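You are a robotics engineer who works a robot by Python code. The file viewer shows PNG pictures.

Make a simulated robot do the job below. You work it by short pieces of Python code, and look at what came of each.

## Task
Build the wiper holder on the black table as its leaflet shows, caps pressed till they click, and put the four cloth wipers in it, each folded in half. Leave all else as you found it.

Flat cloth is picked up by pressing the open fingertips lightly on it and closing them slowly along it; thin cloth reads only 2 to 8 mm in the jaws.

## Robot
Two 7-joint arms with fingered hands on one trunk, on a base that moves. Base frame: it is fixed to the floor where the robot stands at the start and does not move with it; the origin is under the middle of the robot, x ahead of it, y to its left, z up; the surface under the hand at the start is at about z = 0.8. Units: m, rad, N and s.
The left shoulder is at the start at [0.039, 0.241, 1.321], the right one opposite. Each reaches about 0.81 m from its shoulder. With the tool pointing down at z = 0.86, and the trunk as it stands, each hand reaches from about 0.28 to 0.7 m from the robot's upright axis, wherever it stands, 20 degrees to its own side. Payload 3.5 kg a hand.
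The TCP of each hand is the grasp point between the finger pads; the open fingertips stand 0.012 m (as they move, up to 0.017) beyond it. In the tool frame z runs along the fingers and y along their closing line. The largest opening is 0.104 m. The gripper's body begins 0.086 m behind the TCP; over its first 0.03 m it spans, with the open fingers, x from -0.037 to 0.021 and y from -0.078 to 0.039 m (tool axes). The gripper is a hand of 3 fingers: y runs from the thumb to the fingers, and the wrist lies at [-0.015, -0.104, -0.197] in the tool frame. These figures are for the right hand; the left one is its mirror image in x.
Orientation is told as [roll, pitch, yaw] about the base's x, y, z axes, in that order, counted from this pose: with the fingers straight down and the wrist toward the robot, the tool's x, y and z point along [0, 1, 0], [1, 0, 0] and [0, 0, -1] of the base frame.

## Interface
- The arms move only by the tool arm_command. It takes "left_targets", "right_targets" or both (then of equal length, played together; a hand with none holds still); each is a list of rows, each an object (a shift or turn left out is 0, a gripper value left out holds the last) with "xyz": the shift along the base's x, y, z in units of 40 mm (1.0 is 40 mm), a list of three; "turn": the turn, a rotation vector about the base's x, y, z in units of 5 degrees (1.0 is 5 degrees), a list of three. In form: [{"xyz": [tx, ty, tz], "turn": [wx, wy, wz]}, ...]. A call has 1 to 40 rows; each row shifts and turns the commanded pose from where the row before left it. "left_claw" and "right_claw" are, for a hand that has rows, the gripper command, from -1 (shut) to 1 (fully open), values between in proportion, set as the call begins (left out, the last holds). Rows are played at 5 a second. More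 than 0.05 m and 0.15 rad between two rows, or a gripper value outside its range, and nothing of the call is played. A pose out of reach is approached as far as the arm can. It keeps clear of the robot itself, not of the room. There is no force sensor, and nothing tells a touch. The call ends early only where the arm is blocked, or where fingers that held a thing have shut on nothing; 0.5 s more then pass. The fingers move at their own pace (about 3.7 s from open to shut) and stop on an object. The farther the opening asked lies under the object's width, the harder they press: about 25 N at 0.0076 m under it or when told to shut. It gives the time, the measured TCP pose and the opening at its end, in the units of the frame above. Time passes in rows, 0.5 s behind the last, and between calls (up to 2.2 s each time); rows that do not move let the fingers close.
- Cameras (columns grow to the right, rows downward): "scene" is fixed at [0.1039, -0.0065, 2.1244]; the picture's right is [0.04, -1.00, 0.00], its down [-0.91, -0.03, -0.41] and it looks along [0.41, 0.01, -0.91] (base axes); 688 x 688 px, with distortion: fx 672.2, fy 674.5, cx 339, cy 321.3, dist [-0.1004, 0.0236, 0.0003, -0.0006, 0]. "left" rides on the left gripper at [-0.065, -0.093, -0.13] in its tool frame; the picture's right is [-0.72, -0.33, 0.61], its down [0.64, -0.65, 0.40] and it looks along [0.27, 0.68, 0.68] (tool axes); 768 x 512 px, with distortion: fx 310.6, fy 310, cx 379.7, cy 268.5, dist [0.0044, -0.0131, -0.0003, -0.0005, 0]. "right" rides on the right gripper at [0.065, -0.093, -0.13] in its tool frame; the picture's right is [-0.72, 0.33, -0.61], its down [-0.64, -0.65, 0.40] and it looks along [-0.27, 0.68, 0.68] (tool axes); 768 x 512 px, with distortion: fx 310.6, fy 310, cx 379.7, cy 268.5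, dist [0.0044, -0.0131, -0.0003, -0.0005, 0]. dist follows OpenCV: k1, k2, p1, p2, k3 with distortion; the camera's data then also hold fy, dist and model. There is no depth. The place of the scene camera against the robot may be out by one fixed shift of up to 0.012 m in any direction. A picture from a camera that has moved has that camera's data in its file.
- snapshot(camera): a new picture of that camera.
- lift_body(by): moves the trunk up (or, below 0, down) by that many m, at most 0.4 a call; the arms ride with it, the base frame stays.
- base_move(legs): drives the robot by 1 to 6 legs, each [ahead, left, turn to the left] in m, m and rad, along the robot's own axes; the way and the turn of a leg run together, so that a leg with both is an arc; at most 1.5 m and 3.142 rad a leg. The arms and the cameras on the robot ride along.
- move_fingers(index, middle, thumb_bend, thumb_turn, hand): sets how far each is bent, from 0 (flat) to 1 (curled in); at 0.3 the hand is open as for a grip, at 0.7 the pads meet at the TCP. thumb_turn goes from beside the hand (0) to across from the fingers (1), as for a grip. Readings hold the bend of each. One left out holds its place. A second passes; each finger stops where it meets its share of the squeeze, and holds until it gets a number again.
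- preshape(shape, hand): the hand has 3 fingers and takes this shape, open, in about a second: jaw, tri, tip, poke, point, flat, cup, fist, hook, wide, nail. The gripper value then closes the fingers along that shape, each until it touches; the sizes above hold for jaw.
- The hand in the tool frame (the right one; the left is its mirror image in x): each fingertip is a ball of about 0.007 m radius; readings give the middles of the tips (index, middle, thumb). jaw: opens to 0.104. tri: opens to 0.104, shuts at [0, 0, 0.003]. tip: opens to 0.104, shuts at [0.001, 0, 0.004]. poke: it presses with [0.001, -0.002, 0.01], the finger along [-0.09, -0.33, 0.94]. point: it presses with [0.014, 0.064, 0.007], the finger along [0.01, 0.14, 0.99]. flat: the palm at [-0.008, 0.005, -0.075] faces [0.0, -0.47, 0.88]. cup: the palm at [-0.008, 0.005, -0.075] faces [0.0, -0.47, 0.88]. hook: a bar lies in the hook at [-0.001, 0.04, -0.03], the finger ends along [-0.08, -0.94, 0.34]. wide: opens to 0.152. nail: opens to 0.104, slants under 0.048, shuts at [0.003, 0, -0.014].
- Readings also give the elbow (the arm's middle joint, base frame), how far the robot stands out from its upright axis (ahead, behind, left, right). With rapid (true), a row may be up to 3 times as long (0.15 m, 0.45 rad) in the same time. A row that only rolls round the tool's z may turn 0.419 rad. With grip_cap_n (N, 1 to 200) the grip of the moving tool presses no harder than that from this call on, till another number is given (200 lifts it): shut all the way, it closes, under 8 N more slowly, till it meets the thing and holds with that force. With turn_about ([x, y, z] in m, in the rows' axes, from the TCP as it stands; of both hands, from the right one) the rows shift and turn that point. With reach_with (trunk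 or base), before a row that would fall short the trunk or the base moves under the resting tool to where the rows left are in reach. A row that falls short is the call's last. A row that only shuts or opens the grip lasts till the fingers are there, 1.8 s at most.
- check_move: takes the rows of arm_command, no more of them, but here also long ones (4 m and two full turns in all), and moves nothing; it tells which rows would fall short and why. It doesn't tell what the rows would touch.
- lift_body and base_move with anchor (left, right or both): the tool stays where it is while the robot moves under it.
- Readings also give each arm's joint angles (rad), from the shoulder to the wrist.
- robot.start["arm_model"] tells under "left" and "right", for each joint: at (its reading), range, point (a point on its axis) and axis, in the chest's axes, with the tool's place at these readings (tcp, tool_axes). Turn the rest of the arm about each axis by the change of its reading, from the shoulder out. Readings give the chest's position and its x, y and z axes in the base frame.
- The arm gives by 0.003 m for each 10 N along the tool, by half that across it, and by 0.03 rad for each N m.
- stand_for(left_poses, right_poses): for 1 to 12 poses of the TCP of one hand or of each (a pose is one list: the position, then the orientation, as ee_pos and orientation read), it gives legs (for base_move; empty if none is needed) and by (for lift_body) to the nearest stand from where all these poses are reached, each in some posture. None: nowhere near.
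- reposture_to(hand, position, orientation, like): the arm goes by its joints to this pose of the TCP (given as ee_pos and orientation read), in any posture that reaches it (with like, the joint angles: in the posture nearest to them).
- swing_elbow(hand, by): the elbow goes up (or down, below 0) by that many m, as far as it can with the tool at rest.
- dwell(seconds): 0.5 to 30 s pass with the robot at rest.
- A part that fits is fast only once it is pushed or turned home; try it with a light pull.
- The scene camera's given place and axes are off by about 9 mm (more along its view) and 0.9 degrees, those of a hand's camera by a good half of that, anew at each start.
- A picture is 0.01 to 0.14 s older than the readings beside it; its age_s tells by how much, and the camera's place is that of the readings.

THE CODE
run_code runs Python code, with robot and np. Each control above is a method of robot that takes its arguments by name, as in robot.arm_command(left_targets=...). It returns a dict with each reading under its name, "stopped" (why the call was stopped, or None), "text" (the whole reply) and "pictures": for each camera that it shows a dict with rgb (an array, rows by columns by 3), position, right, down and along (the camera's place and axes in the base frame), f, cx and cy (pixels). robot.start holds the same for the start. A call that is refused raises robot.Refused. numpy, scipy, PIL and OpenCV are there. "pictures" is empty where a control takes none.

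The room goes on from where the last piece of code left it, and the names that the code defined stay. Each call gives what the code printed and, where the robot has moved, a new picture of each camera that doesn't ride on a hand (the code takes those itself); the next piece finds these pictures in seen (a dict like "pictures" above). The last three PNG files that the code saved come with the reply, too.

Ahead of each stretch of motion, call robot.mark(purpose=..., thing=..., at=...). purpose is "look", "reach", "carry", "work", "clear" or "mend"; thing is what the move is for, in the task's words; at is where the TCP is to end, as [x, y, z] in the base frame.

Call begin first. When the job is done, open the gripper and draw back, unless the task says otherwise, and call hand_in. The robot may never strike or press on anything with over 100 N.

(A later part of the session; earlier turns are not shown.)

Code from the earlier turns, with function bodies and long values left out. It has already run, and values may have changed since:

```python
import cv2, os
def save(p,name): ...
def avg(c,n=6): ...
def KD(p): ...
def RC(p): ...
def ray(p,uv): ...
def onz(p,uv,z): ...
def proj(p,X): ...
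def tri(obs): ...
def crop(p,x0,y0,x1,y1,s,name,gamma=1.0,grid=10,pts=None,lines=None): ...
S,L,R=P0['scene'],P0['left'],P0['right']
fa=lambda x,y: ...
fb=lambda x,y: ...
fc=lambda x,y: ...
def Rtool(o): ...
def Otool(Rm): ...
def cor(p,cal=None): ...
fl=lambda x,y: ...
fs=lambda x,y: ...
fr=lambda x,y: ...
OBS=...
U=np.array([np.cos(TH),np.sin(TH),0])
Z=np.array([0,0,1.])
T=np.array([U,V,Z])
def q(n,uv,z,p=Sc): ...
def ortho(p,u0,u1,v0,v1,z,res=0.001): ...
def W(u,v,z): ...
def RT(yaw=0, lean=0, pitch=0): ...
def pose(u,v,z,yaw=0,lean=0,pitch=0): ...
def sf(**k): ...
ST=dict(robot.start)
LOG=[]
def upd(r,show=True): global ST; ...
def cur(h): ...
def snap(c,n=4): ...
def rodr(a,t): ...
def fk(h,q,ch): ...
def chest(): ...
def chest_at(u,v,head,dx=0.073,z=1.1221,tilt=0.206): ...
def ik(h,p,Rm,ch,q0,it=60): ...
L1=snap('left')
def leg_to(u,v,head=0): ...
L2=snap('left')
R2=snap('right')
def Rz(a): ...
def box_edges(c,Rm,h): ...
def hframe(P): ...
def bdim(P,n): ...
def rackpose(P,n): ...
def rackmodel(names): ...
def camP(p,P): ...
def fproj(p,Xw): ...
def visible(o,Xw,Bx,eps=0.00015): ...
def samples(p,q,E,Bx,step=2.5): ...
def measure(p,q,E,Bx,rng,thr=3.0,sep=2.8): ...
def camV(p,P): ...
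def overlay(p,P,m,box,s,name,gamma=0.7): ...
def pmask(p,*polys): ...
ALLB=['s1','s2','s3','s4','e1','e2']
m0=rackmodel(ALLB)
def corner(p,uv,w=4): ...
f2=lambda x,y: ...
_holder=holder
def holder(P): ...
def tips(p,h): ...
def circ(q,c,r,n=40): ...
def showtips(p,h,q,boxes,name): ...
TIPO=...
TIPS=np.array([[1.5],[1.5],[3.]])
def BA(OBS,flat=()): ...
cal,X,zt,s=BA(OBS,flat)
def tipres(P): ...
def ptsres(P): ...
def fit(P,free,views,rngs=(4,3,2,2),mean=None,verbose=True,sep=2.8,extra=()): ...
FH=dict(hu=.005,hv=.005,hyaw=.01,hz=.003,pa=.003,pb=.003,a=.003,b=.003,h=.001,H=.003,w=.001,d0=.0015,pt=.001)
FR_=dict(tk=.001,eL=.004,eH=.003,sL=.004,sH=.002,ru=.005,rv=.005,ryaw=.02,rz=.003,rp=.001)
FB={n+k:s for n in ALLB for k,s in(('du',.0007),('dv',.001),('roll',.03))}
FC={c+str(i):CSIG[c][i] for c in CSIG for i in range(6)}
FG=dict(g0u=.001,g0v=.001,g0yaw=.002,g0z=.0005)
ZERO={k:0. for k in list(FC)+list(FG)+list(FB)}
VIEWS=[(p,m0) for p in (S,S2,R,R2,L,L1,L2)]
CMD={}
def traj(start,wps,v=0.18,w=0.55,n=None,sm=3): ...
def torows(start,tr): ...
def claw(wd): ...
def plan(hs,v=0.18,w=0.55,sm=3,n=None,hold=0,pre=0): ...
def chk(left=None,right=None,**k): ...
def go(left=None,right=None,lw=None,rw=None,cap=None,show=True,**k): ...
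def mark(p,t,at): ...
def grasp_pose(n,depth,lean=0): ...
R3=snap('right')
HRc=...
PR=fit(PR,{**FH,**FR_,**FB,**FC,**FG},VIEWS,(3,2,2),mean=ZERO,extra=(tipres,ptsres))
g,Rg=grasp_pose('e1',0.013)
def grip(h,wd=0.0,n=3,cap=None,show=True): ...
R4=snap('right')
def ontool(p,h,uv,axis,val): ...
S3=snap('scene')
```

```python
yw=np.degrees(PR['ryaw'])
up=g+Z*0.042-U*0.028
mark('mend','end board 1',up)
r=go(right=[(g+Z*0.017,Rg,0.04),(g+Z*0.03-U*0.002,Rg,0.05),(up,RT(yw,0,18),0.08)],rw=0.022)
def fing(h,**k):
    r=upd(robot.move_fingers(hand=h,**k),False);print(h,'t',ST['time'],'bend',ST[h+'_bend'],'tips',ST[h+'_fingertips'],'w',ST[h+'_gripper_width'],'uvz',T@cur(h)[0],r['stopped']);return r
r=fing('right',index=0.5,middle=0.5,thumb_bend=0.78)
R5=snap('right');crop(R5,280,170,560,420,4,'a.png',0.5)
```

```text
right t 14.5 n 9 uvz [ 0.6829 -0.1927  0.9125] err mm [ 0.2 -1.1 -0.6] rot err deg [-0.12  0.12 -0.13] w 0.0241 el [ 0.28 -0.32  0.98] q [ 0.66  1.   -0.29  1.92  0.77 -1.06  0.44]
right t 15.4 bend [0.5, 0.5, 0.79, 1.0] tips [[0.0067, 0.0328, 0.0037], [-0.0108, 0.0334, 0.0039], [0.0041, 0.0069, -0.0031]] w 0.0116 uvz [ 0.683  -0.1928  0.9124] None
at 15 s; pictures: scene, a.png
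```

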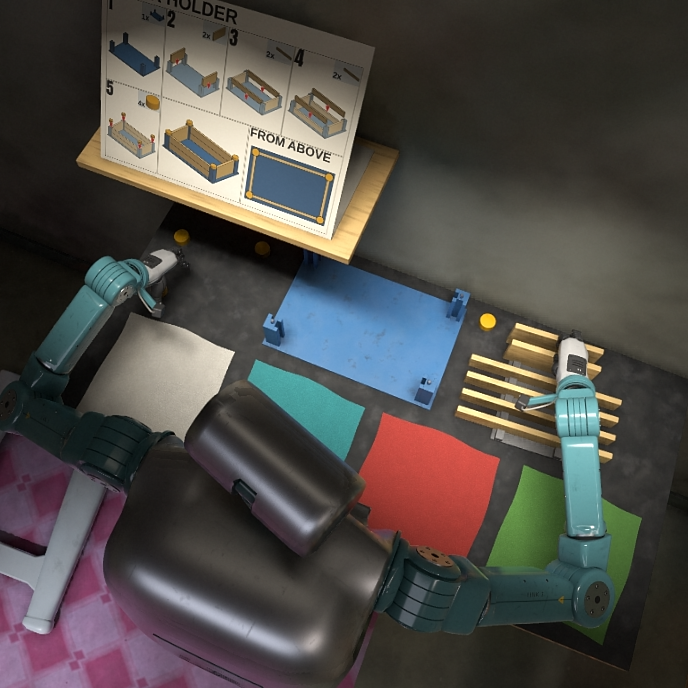

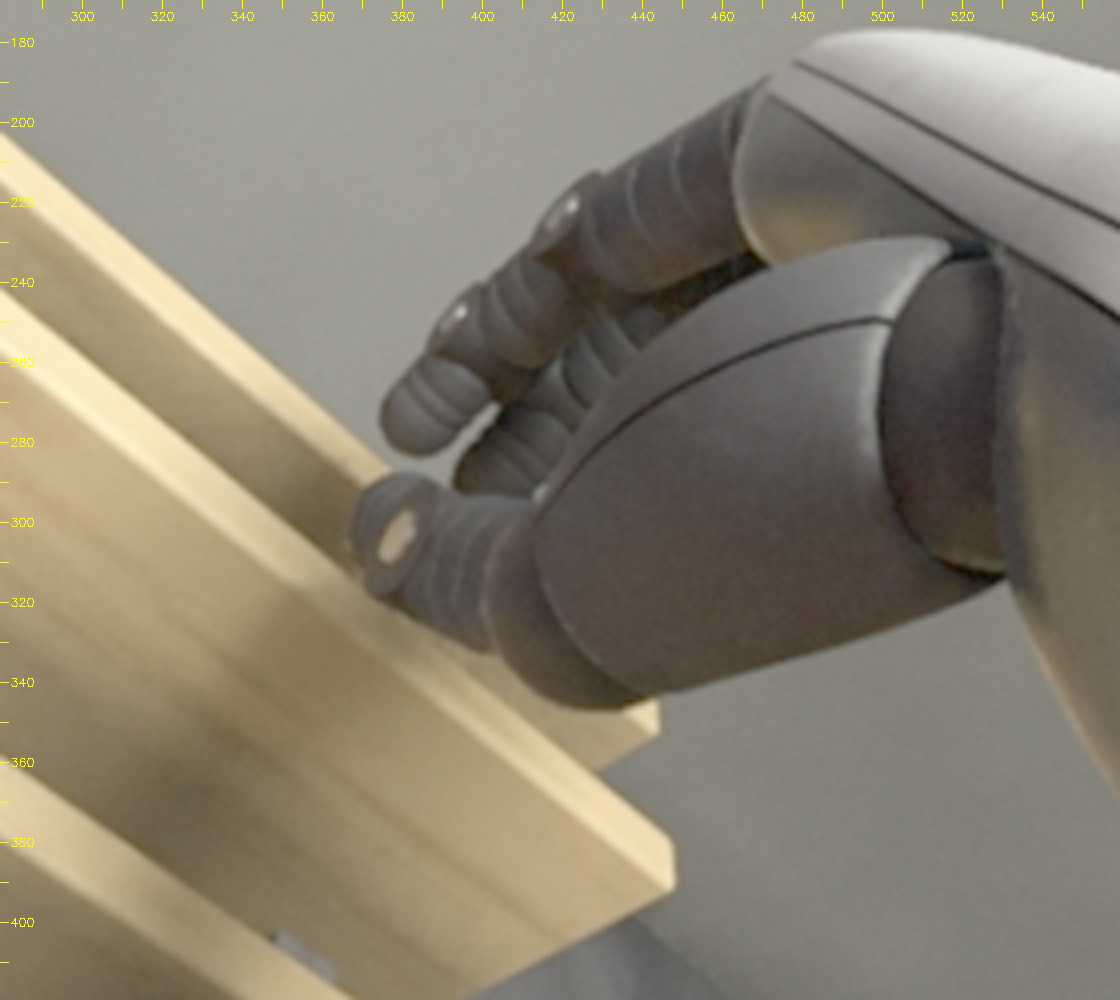

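```python
def holder(P):
    E,Bx=_holder(P);c,Rm=hframe(P)
    Bx.append((c-Z*0.002,Rm,np.array([P['pa'],P['pb'],0.002])))
    return E,Bx
HRp=[(365,270),(385,240),(420,205),(465,180),(490,170),(600,184),(768,205),(768,512),(655,512),(645,445),(560,392),(530,325),(450,355),(415,352),(380,335),(358,310)]
pmask(R5,HRp)
def fb_(*ns,s=0.003): return {n+k:v for n in ns for k,v in(('du',s),('dv',s),('roll',.06))}
PB=fit(PR,fb_(*ALLB,s=0.0015),[(R5,m0),(snap('scene'),m0)][:1],(5,3,2))
overlay(R5,PB,m0,(0,0,560,512),2,'a.png')
PR_cal=dict(PR);PR=PB
PITCH=18
def pinch_pose(n,depth=0.015):
    c,Rm,h=rackpose(PR,n);n_=T.T@Rz(PR['ryaw'])@[1,0,0]
    return c+Rm[:,2]*(h[2]-depth)-n_*0.0165-Rm[:,1]*0.001,RT(np.degrees(PR['ryaw']),0,PITCH)
g,Rg=pinch_pose('e1');print(T@g)
```

```text
n,med [(1417, 0.2)] extra rms None
s1du=0.1(1.5), s1dv=-0.2(1.5), s1roll=-9.6(60.0), s2du=0.4(0.1), s2dv=-0.2(1.5), s2roll=-6.3(2.8), s3du=0.8(0.1), s3dv=-0.0(1.5), s3roll=-7.1(4.0), s4du=1.2(0.2), s4dv=0.8(0.1), s4roll=-6.9(5.7), e1du=-0.4(0.6), e1dv=-0.8(0.1), e1roll=21.3(8.4), e2du=0.6(1.3), e2dv=0.5(0.1), e2roll=10.4(15.7)
[ 0.6962 -0.1945  0.8691]
at 15 s; pictures: a.png
```

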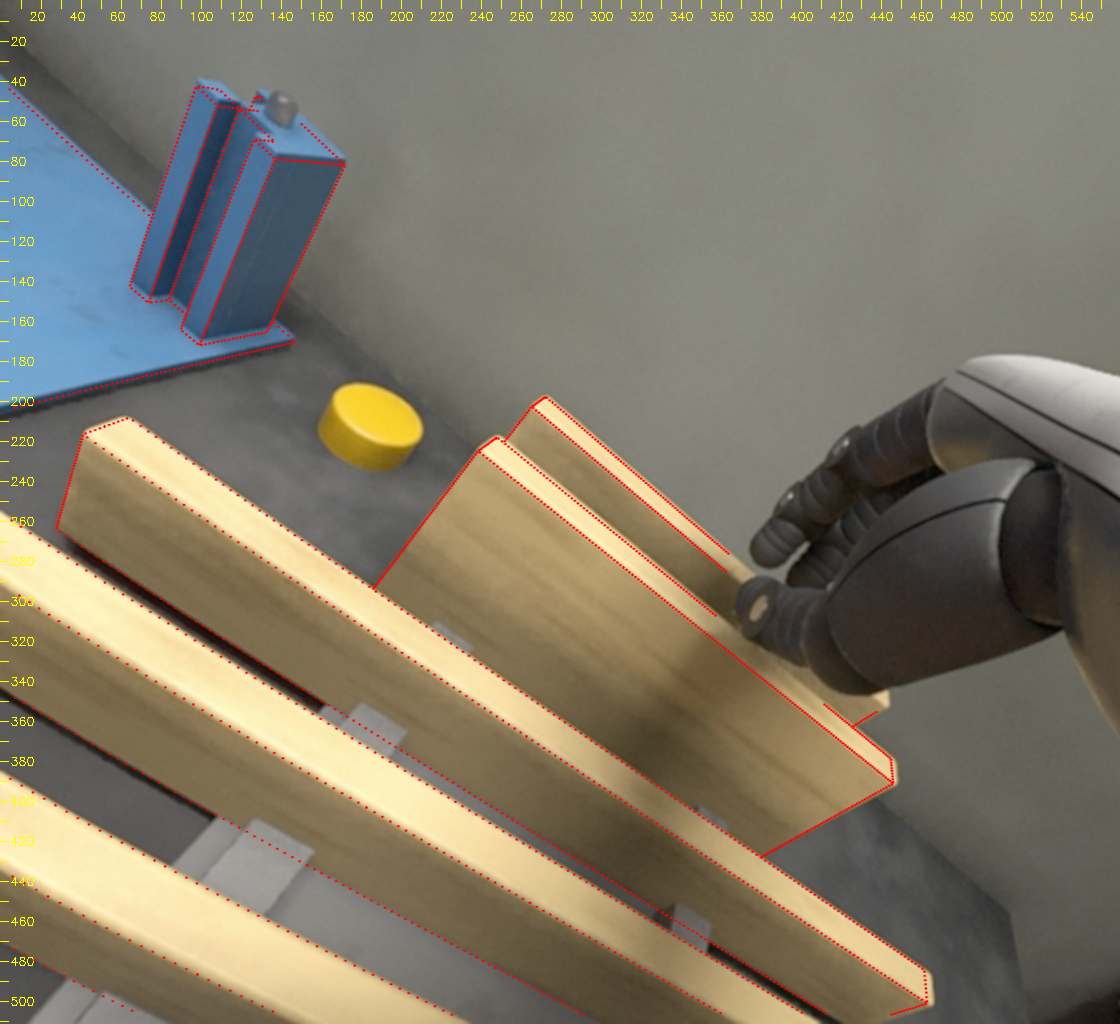

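```python
def camV(p,P):
    c=np.array([P[p['cam']+str(i)] for i in range(6)]);Rm=p.get('_R')
    if Rm is None: Rm=p['_R']=RC(p)
    q=dict(p);pos=p['position']+Rm.T@c[:3];an=np.linalg.norm(c[3:]);R2=rodr(c[3:]/max(an,1e-12),an).T@Rm
    if 'id' in p and p['id']+'x0' in P:
        e=np.array([P[p['id']+'x'+str(i)] for i in range(6)]);pos=pos+e[:3];an=np.linalg.norm(e[3:]);R2=R2@rodr(e[3:]/max(an,1e-12),an).T
    if 'grp' in p:
        g=p['grp'];cc=W(.66,.19,0);Rr=Rz(P[g+'yaw']);pos=cc+Rr@(pos-cc)+W(P[g+'u'],P[g+'v'],P[g+'z']);R2=R2@Rr.T
    q['position']=pos;q['right'],q['down'],q['along']=R2
    return q
FV={}
def addview(p,name):
    p['id']=name
    for i in range(6): PR[name+'x'+str(i)]=0.;ZERO[name+'x'+str(i)]=0.;FV[name+'x'+str(i)]=[.0004,.0012][i//3]
def tipres(P):
    return np.concatenate([((fproj(camP(p,P),Xt)[0]-uv)/TIPS).ravel() for p,Xt,uv in TIPO])
PR=dict(PR_cal);PR['zt']=.798
def ptsres(P):
    out=[]
    for n in ['whFL','whFR','whNR','tealFL','tealNL','whNL','cap1','cap2','cap3','redFR','greenFL']:
        ob=[(camV(p,P),uv) for p,uv in OBS[n]];A=np.zeros((3,3));b=np.zeros(3)
        for q,uv in ob:
            d=ray(q,uv);M=(np.eye(3)-np.outer(d,d))/(np.linalg.norm(X[n]-q['position'])/q['f'])**2;A+=M;b+=M@q['position']
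        Y=np.linalg.solve(A,b)
        out+=[(fproj(q,Y[None])[0][0]-uv)/0.8 for q,uv in ob]
        if n[:3]!='cap': out.append([(Y[2]-P['zt'])/0.001])
    return np.concatenate(out)
for p,n in((R,'R0'),(R2,'R2'),(R3,'R3'),(R5,'R5'),(L,'L0'),(L1,'L1'),(L2,'L2')): addview(p,n)
m4=rackmodel(['s1','s2','s3','s4'])
def occl(m,names):
    def f(P):
        E,Bx=m(P);return E,Bx+[rackpose(P,n) for n in names]
    return f
VIEWS.append((R5,occl(m4,['e1','e2'])))
FH.pop('pt',None);FH['zt']=.003
PR=fit(PR,{**FH,**FR_,**FB,**FC,**FG,**FV},VIEWS,(3,2,2),mean=ZERO,extra=(tipres,ptsres))
PR_cal=dict(PR)
PB=fit(PR,fb_('e1','e2',s=0.001),[(R5,m0)],(5,3,2));PR=PB
overlay(R5,PB,m0,(0,0,560,512),2,'a.png')
g,Rg=pinch_pose('e1');print(T@g)
```

```text
n,med [(752, 0.09), (741, 0.08), (1339, 0.1), (1300, 0.1), (224, 0.23), (43, 0.1), (170, 0.29), (1543, 0.15), (1104, 0.12)] extra rms 0.46206462979474294
hu=656.6(0.8), hv=190.0(0.6), hyaw=2.0(1.4), hz=804.3(0.9), pa=122.2(0.2), pb=187.7(0.3), a=100.3(0.2), b=165.5(0.2), h=14.9(0.0), H=81.9(0.2), w=6.8(0.1), d0=7.2(0.1), zt=798.4(1.0), tk=11.7(0.1), eL=182.4(0.5), eH=79.3(0.5), sL=312.7(0.6), sH=38.9(0.3), ru=558.0(1.0), rv=-202.2(0.8), ryaw=71.6(1.5), rz=805.9(0.9), rp=38.2(0.2), s1du=0.0(0.5), s1dv=-0.3(0.4), s1roll=-9.6(5.6), s2du=0.0(0.4), s2dv=-0.2(0.4), s2roll=-9.0(2.4), s3du=-0.1(0.3), s3dv=-0.1(0.4), s3roll=-8.2(3.8), s4du=0.0(0.4), s4dv=0.0(0.4), s4roll=-13.2(4.4), e1du=-0.1(0.5), e1dv=0.2(0.4), e1roll=-11.2(4.3), e2du=0.1(0.6), e2dv=0.3(0.4), e2roll=-14.0(10.2), scene0=-5.2(3.3), scene1=4.8(2.9), scene2=10.2(1.7), scene3=-4.9(2.1), scene4=1.5(2.2), scene5=-21.4(1.3), left0=-3.6(0.7), left1=0.7(0.6), left2=-2.1(1.1), left3=-5.8(1.6), left4=14.2(2.2), left5=-7.0(1.5), right0=-2.3(0.6), right1=5.9(0.6), right2=-4.5(1.0), right3=-0.1(1.3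), right4=0.7(1.2), right5=2.5(1.3), g0u=0.2(0.5), g0v=-0.9(0.5), g0yaw=0.5(0.9), g0z=0.4(0.3), R0x0=-0.0(0.4), R0x1=-0.1(0.4), R0x2=0.2(0.3), R0x3=0.1(0.9), R0x4=0.2(0.9), R0x5=-0.0(0.9), R2x0=-0.1(0.3), R2x1=-0.1(0.3), R2x2=0.3(0.3), R2x3=-0.5(0.9), R2x4=-0.5(0.9), R2x5=-0.4(0.7), R3x0=-0.2(0.3), R3x1=0.2(0.3), R3x2=0.2(0.3), R3x3=0.5(0.9), R3x4=-0.6(0.9), R3x5=0.3(0.8), R5x0=0.3(0.3), R5x1=0.1(0.3), R5x2=-0.8(0.3), R5x3=0.2(0.9), R5x4=1.4(0.9), R5x5=-0.0(0.8), L0x0=-0.0(0.4), L0x1=-0.2(0.3), L0x2=0.1(0.4), L0x3=-0.5(1.0), L0x4=0.4(1.0), L0x5=-0.2(0.9), L1x0=0.0(0.4), L1x1=0.1(0.3), L1x2=-0.1(0.3), L1x3=0.2(1.0), L1x4=0.1(1.0), L1x5=0.2(0.9), L2x0=0.0(0.4), L2x1=-0.0(0.4), L2x2=0.2(0.3), L2x3=-0.3(1.1), L2x4=-0.2(1.1), L2x5=-0.1(1.0)
n,med [(1452, 0.13)] extra rms None
e1du=0.4(0.5), e1dv=-0.9(0.1), e1roll=-9.8(6.8), e2du=0.7(0.9), e2dv=0.3(0.1), e2roll=-18.3(11.6)
[ 0.6937 -0.1943  0.8702]
at 15 s; pictures: a.png
```

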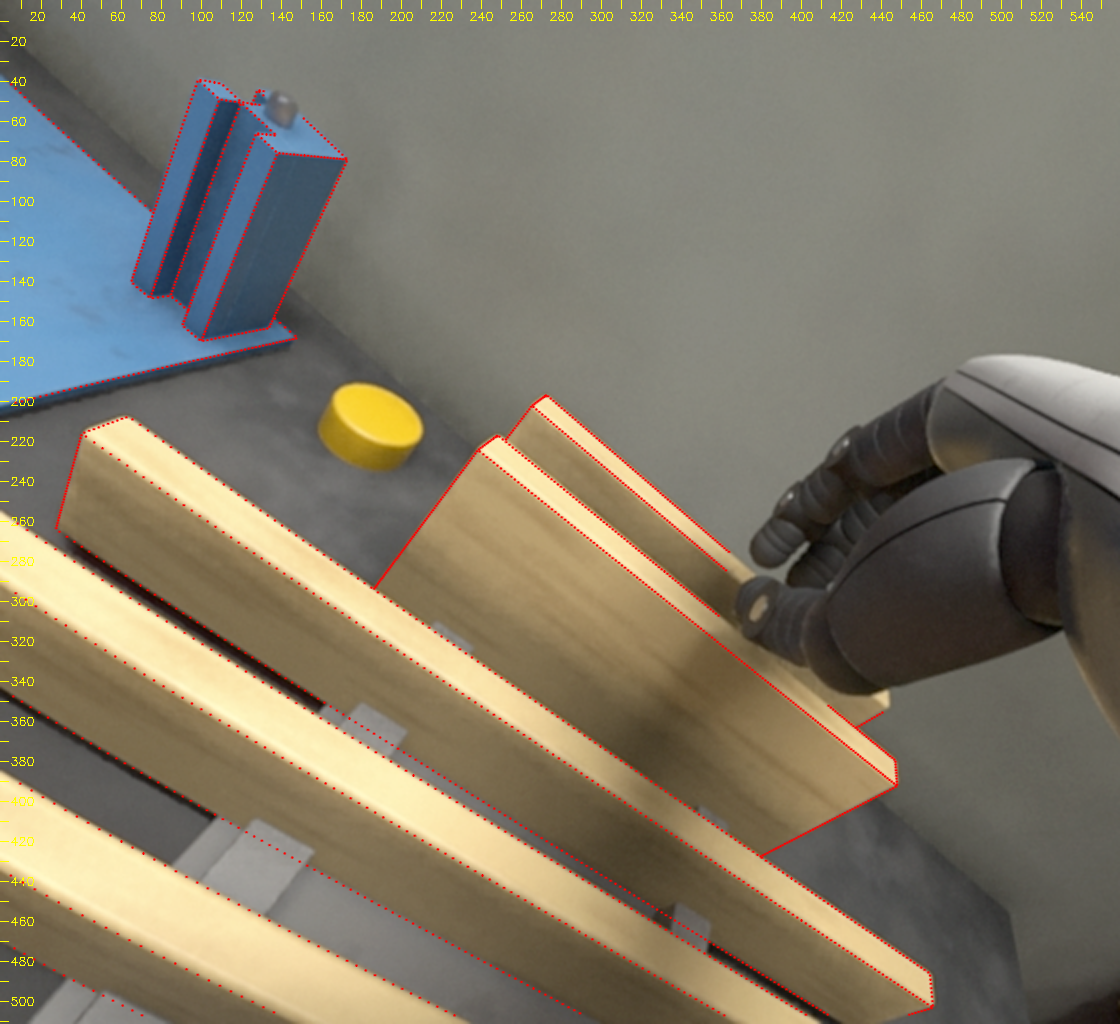

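```python
mark('reach','end board 1',g)
fing('right',thumb_bend=0.71)
r=go(right=[(g+Z*0.022,Rg,0.08),(g,Rg,0.05)])
print(ST['right_fingertips'],ST['right_bend'])
R6=snap('right');pmask(R6,HRp);overlay(R6,PR,m0,(200,150,560,450),3,'a.png',0.55)
```

```text
right t 17.1 bend [0.5, 0.5, 0.71, 1.0] tips [[0.0067, 0.0328, 0.0037], [-0.0108, 0.0334, 0.0039], [0.0006, -0.0058, 0.0019]] w 0.0244 uvz [ 0.6826 -0.1918  0.9124] None
right t 18.8 n 6 uvz [ 0.694  -0.1946  0.8699] err mm [ 0.3 -0.3 -0.3] rot err deg [-0.12  0.12 -0.21] w 0.0244 el [ 0.28 -0.31  0.96] q [ 0.62  0.95 -0.32  1.83  0.7  -0.96  0.4 ]
[[0.0067, 0.0328, 0.0037], [-0.0108, 0.0334, 0.0039], [0.0006, -0.0058, 0.0019]] [0.5, 0.5, 0.71, 1.0]
at 19 s; pictures: scene, a.png
```

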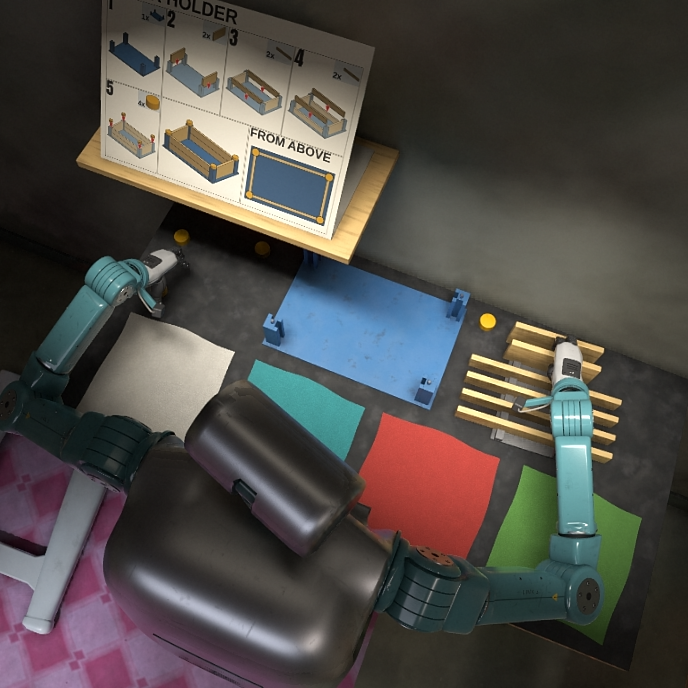

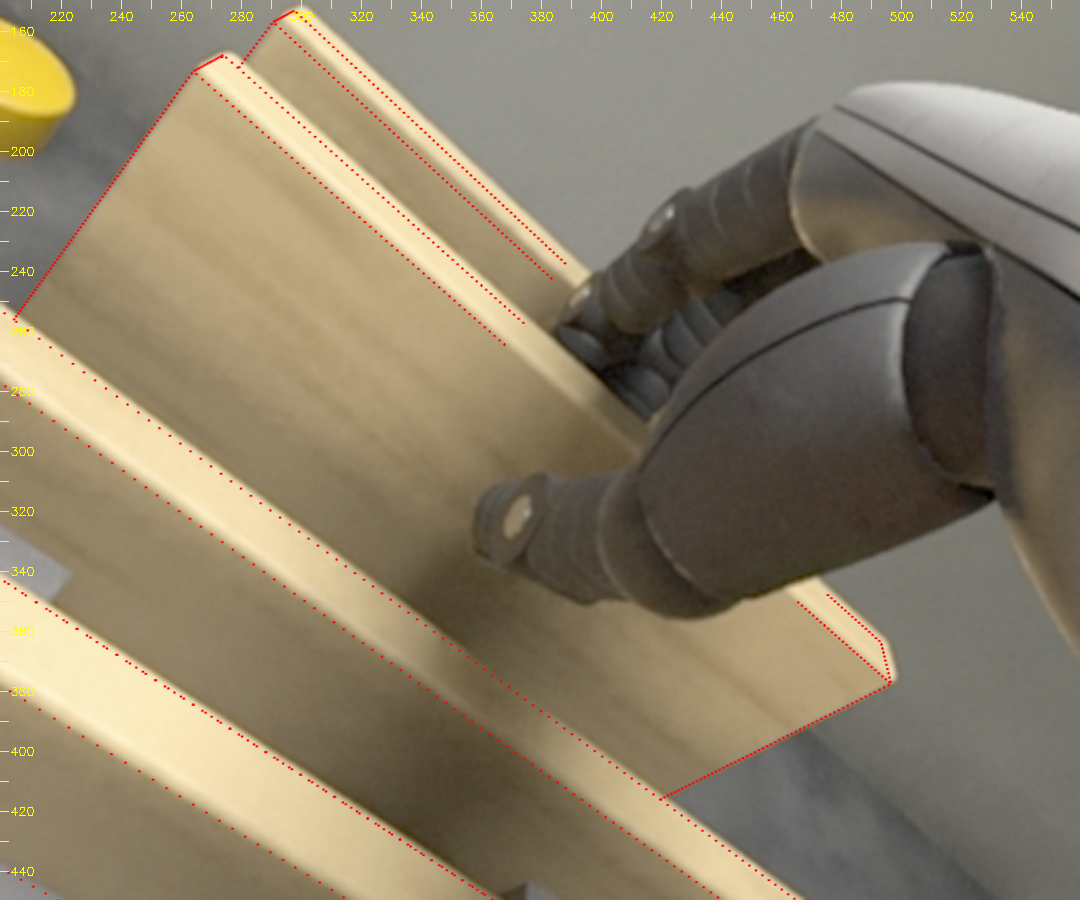

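```python
fing('right',index=0.60,middle=0.60,thumb_bend=0.79)
R7=snap('right');pmask(R7,HRp);overlay(R7,PR,m0,(150,130,560,460),3,'a.png',0.55)
```

```text
right t 19.9 bend [0.54, 0.55, 0.77, 1.0] tips [[0.0066, 0.0269, 0.0059], [-0.0112, 0.0249, 0.0055], [0.0027, 0.0061, -0.0017]] w 0.0066 uvz [ 0.694  -0.1947  0.8698] None
at 20 s; pictures: scene, a.png
```

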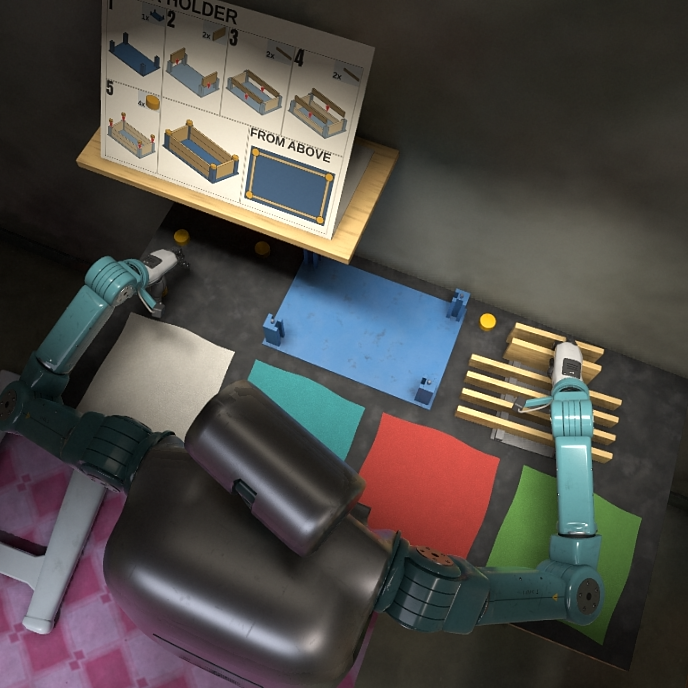

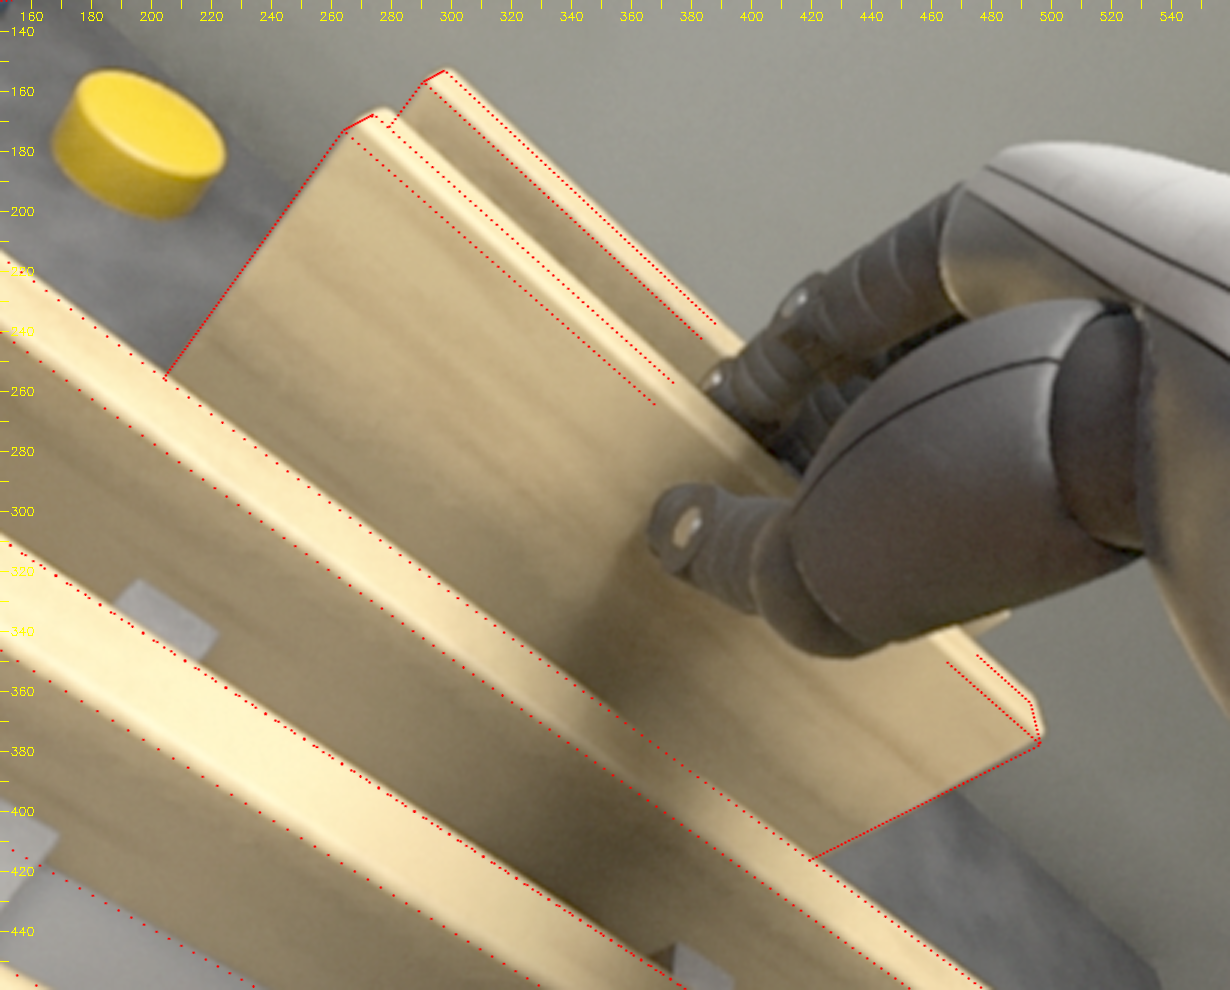

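```python
def held_init(h,c,Rm):
    p,Rt=cur(h);return Rt.T@(c-p),Rt.T@Rm
def slot_pose(which,zbot):
    c,Rm=hframe(PR)
    if which in('R','L'):
        R2=Rm@Rz(np.pi/2);cc=c+Rm@[0,PR['b']*(1 if which=='L' else -1),0];hh=PR['eH']/2
    else:
        R2=Rm;cc=c+Rm@[PR['a']*(1 if which=='F' else -1),0,0];hh=PR['sH']/2
    return np.r_[cc[:2],zbot+hh],R2
def tcp_for(c,Rm,HB):
    Rt=Rm@HB[1].T;return c-Rt@HB[0],Rt
c,Rm,hh=rackpose(PR,'e1');HB=held_init('right',c,T.T@Rz(PR['ryaw']))
top=PR['hz']+PR['H'];print(top)
p1,R1_=tcp_for(*slot_pose('R',top+0.018),HB);print(T@p1)
g,Rg=CMD['right']
wp=[(g+Z*0.03,Rg,0.07),(g+Z*0.10-U*0.005,Rg,0.14),(p1,R1_)]
chk(right=wp)
```

```text
0.8862224738046535
[0.6584 0.008  0.9682]
21 rows; ['every row is in reach']
at 20 s; pictures: scene
```

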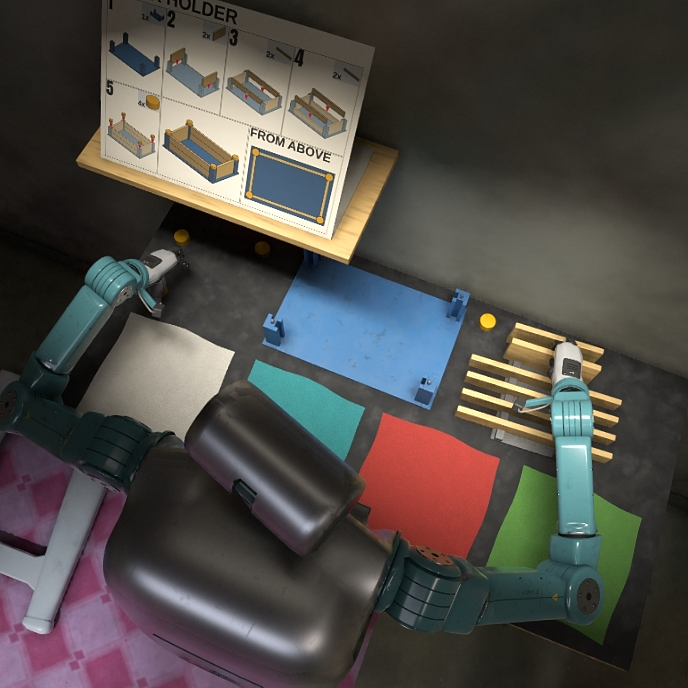

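```python
mark('carry','end board 1',p1)
r=go(right=wp[:2]);print(ST['right_fingertips'],ST['right_bend'])
R8=snap('right');pmask(R8,HRp);S8=snap('scene')
for k in range(6): PR['B'+str(k)]=0.
def heldbox(P,st,n,HB,h='right'):
    p=np.array(st[h+'_ee_pos']);Rt=Rtool(st[h+'_orientation']);c=p+Rt@HB[0];Rm=Rt@HB[1]
    e=np.array([P['B'+str(k)] for k in range(6)]);an=np.linalg.norm(e[3:])
    return c+Rm@e[:3],Rm@rodr(e[3:]/max(an,1e-12),an),bdim(P,n)
def heldmodel(st,n,HB,base=None,edges=True):
    def m(P):
        E,Bx=base(P) if base else ([],[])
        if not edges:E=[]
        b=heldbox(P,st,n,HB);return E+box_edges(*b),Bx+[b]
    return m
rest=['s1','s2','s3','s4','e2']
mh=heldmodel(ST,'e',HB,rackmodel(rest))
overlay(R8,PR,mh,(0,0,600,512),2,'a.png',0.6)
```

```text
right t 21.8 n 7 uvz [ 0.6883 -0.1948  0.97  ] err mm [-0.4 -0.5 -0.2] rot err deg [-0.17  0.11 -0.17] w 0.0069 el [ 0.3  -0.32  1.  ] q [ 0.84  1.   -0.29  1.91  0.85 -1.2   0.4 ]
[[0.0071, 0.0252, 0.0062], [-0.012, 0.0229, 0.0061], [0.0027, 0.0051, -0.0033]] [0.55, 0.56, 0.76, 1.0]
at 22 s; pictures: scene, a.png
```

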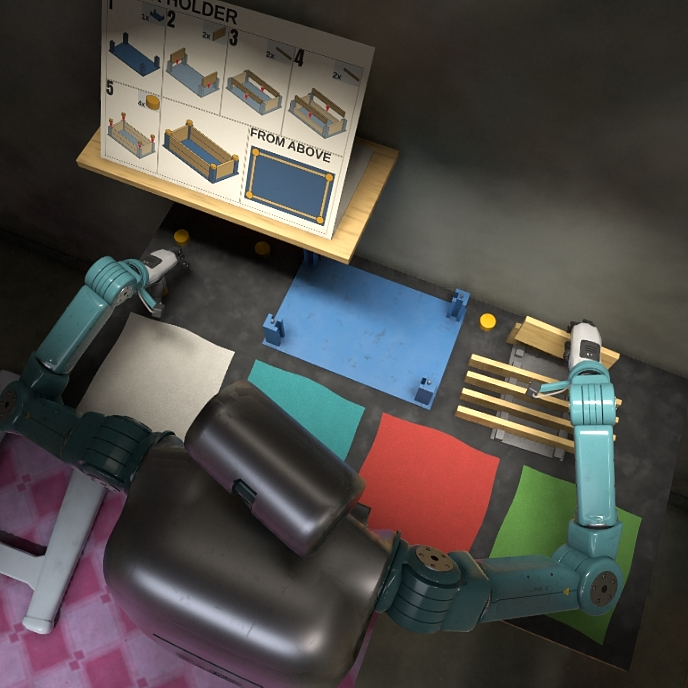

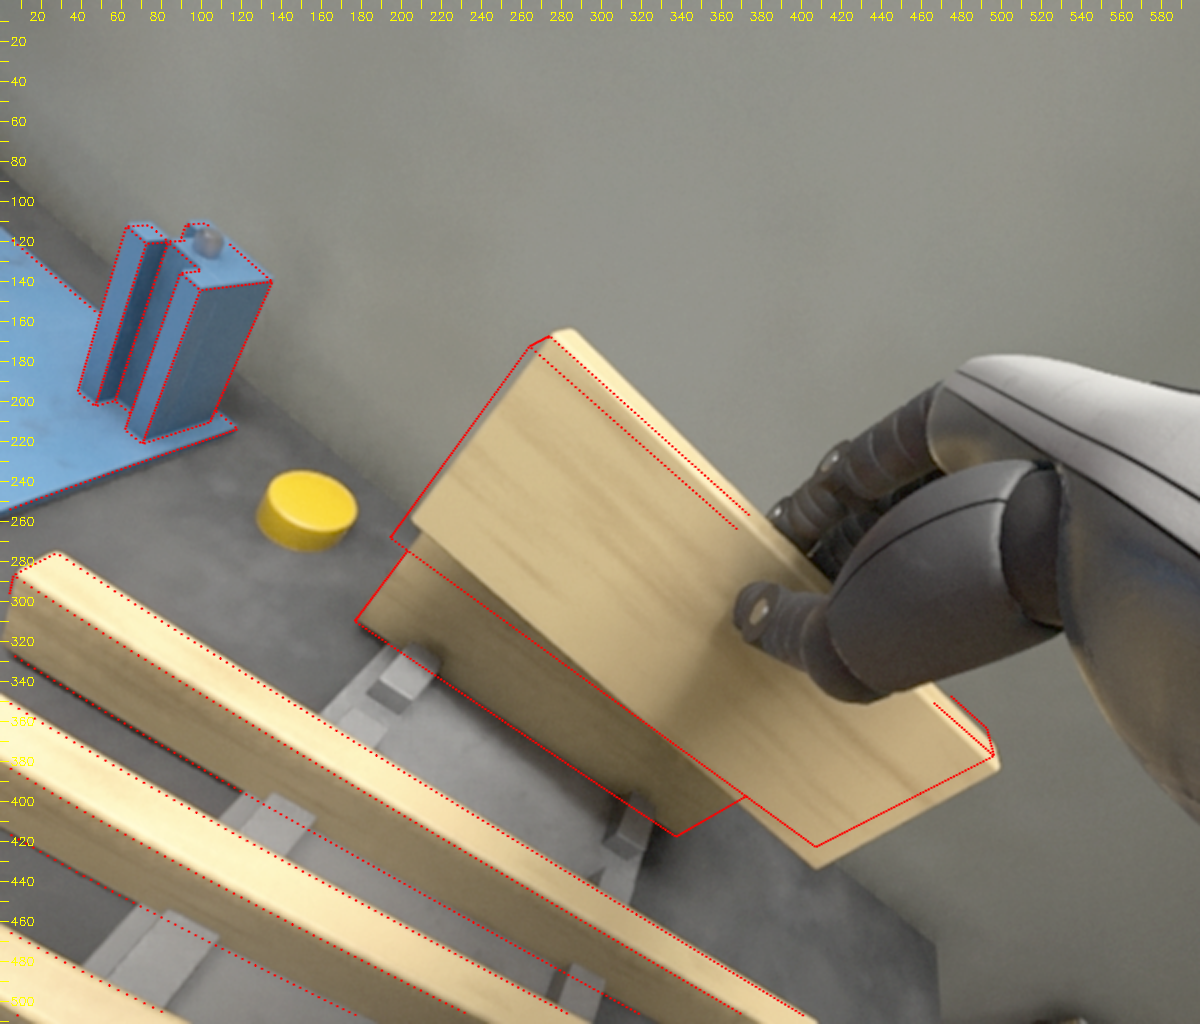

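```python
FHB={'B0':.004,'B1':.004,'B2':.004,'B3':.05,'B4':.1,'B5':.15}
def armmask(p,hands=('right',),P=None):
    # mask of the arm and hand as seen by another camera
    q=camV(p,PR);m=np.zeros(p['rgb'].shape[:2],np.uint8);st=p['st'];ch=(np.array(st['chest position']),np.array(st['chest axes']).T)
    for h in hands:
        pt=np.array(st[h+'_ee_pos']);Rt=Rtool(st[h+'_orientation']);sx=1 if h=='right' else -1
        f=lambda x,y,z:pt+Rt@[sx*x,y,z];pts=fk(h,st[h+'_joint angles'],ch)[2]
        caps=[(f(0,.01,-.015),f(-.005,0,-.09),.036),(f(-.005,-.02,-.08),pts[5],.05),(pts[5],pts[5],.062),(pts[5],pts[3],.052),(pts[3],pts[1],.06),(f(.065,-.093,-.13),f(0,-.07,-.16),.024)]
        for a,b,r in caps:
            for t in np.linspace(0,1,12):
                c=a*(1-t)+b*t;uv,ok=fproj(q,circ(q,c,r,20))
                if ok.all(): cv2.fillConvexPoly(m,uv.astype(np.int32),1)
    return m
def absorb(HB,P):
    e=np.array([P['B'+str(k)] for k in range(6)]);an=np.linalg.norm(e[3:])
    return HB[0]+HB[1]@e[:3],HB[1]@rodr(e[3:]/max(an,1e-12),an)
def fit_held(n,HB,pr,ps,base,init=None,show=True,box=(0,0,600,512)):
    ps['mask']=armmask(ps)
    m=heldmodel(pr['st'],n,HB,base,False);best=None
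    for yaw0 in ([-.12,-.06,0,.06,.12] if init is None else init):
        P={**PR,'B5':yaw0}
        P=fit(P,FHB,[(pr,m)],(10,7,4,3,2),mean={k:0 for k in FHB},verbose=False)
        ids,ts,uv,nn,w=measure(pr,camV(pr,P),*m(P),2);E=np.array(m(P)[0]);u,_=fproj(camV(pr,P),E[ids,0]*(1-ts)+E[ids,1]*ts)
        sc=(w*(np.abs(((u-uv)*nn).sum(1))<0.7)).sum()
        if best is None or sc>best[0]:best=(sc,P)
    P=fit(best[1],FHB,[(pr,m)],(2,),mean={k:0 for k in FHB})
    P=fit(P,FHB,[(pr,m),(ps,m)],(2,2),mean={k:0 for k in FHB})
    if show:
        mm=heldmodel(pr['st'],n,HB,base);overlay(pr,P,mm,box,2,'a.png',0.6)
        cx,cy=proj(camV(ps,P),heldbox(P,pr['st'],n,HB)[0]).astype(int);overlay(ps,P,mm,(cx-110,cy-80,min(688,cx+110),cy+80),5,'b.png')
    return absorb(HB,P)
HB=fit_held('e',HB,R8,S8,rackmodel(rest));print(HB)
```

```text
n,med [(322, 0.15)] extra rms None
B0=0.9(0.4), B1=-0.2(0.2), B2=1.1(0.2), B3=-0.0(4.0), B4=26.8(6.8), B5=-105.4(6.8)
n,med [(323, 0.22), (44, 0.17)] extra rms None
B0=0.5(0.2), B1=-0.4(0.2), B2=1.3(0.2), B3=3.4(2.8), B4=22.1(4.8), B5=-99.3(4.1)
(array([0.0011, 0.009 , 0.0271]), array([[-0.099 ,  0.9951, -0.0073],
       [ 0.9392,  0.0959,  0.3296],
       [ 0.3287,  0.0257, -0.9441]]))
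at 22 s; pictures: a.png, b.png
```

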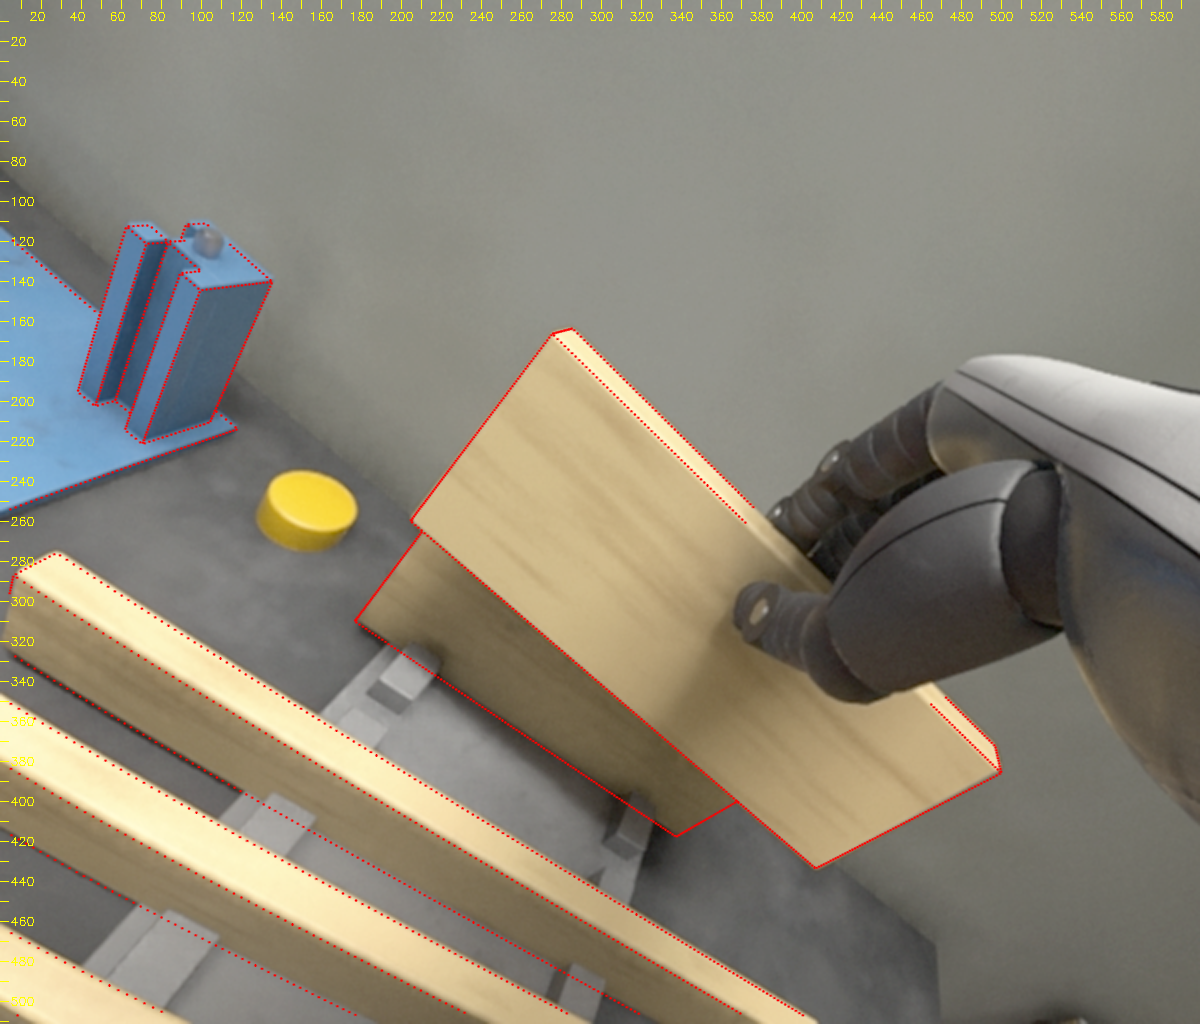

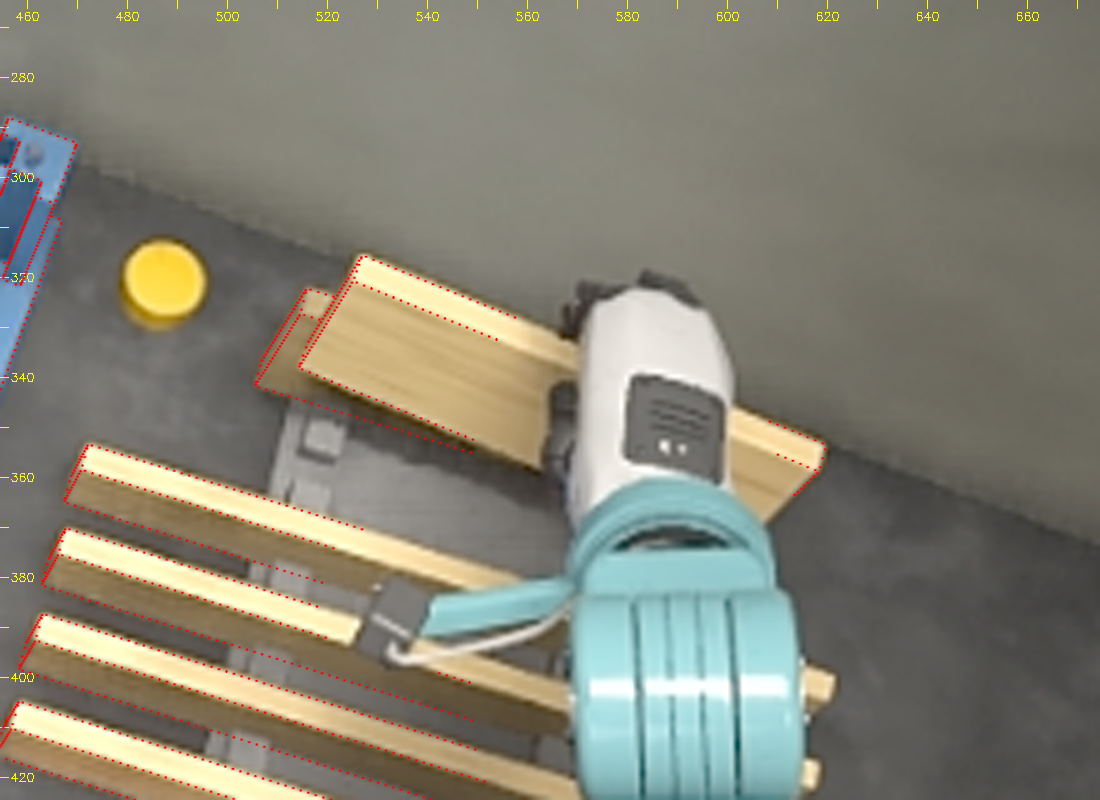

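```python
p1,R1_=tcp_for(*slot_pose('R',top+0.006),HB);print(T@p1)
wp=[(p1+Z*0.016,R1_),(p1,R1_,0.04)]
mark('carry','end board 1',p1)
r=go(right=wp);print(ST['right_fingertips'],ST['right_bend'])
R9=snap('right');pmask(R9,HRp);S9=snap('scene')
HB=fit_held('e',HB,R9,S9,rackmodel(rest),init=[0])
```

```text
[0.6596 0.0073 0.9545]
right t 25.8 n 19 uvz [0.6604 0.0078 0.9543] err mm [ 0.8  0.6 -0.2] rot err deg [-0.07  0.14  0.16] w 0.0069 el [ 0.43 -0.19  1.01] q [ 1.29  0.48 -0.54  1.14  1.76 -1.7  -1.15]
[[0.0071, 0.0252, 0.0062], [-0.012, 0.0229, 0.0061], [0.0027, 0.0051, -0.0033]] [0.55, 0.56, 0.76, 1.0]
n,med [(322, 0.32)] extra rms None
B0=-1.5(0.4), B1=1.1(0.2), B2=-0.0(0.2), B3=-1.6(4.1), B4=3.7(6.4), B5=-0.7(6.9)
n,med [(322, 0.36), (25, 0.32)] extra rms None
B0=-2.4(0.2), B1=0.7(0.1), B2=0.4(0.1), B3=5.5(2.2), B4=-6.1(4.9), B5=11.3(3.3)
at 26 s; pictures: scene, a.png, b.png
```

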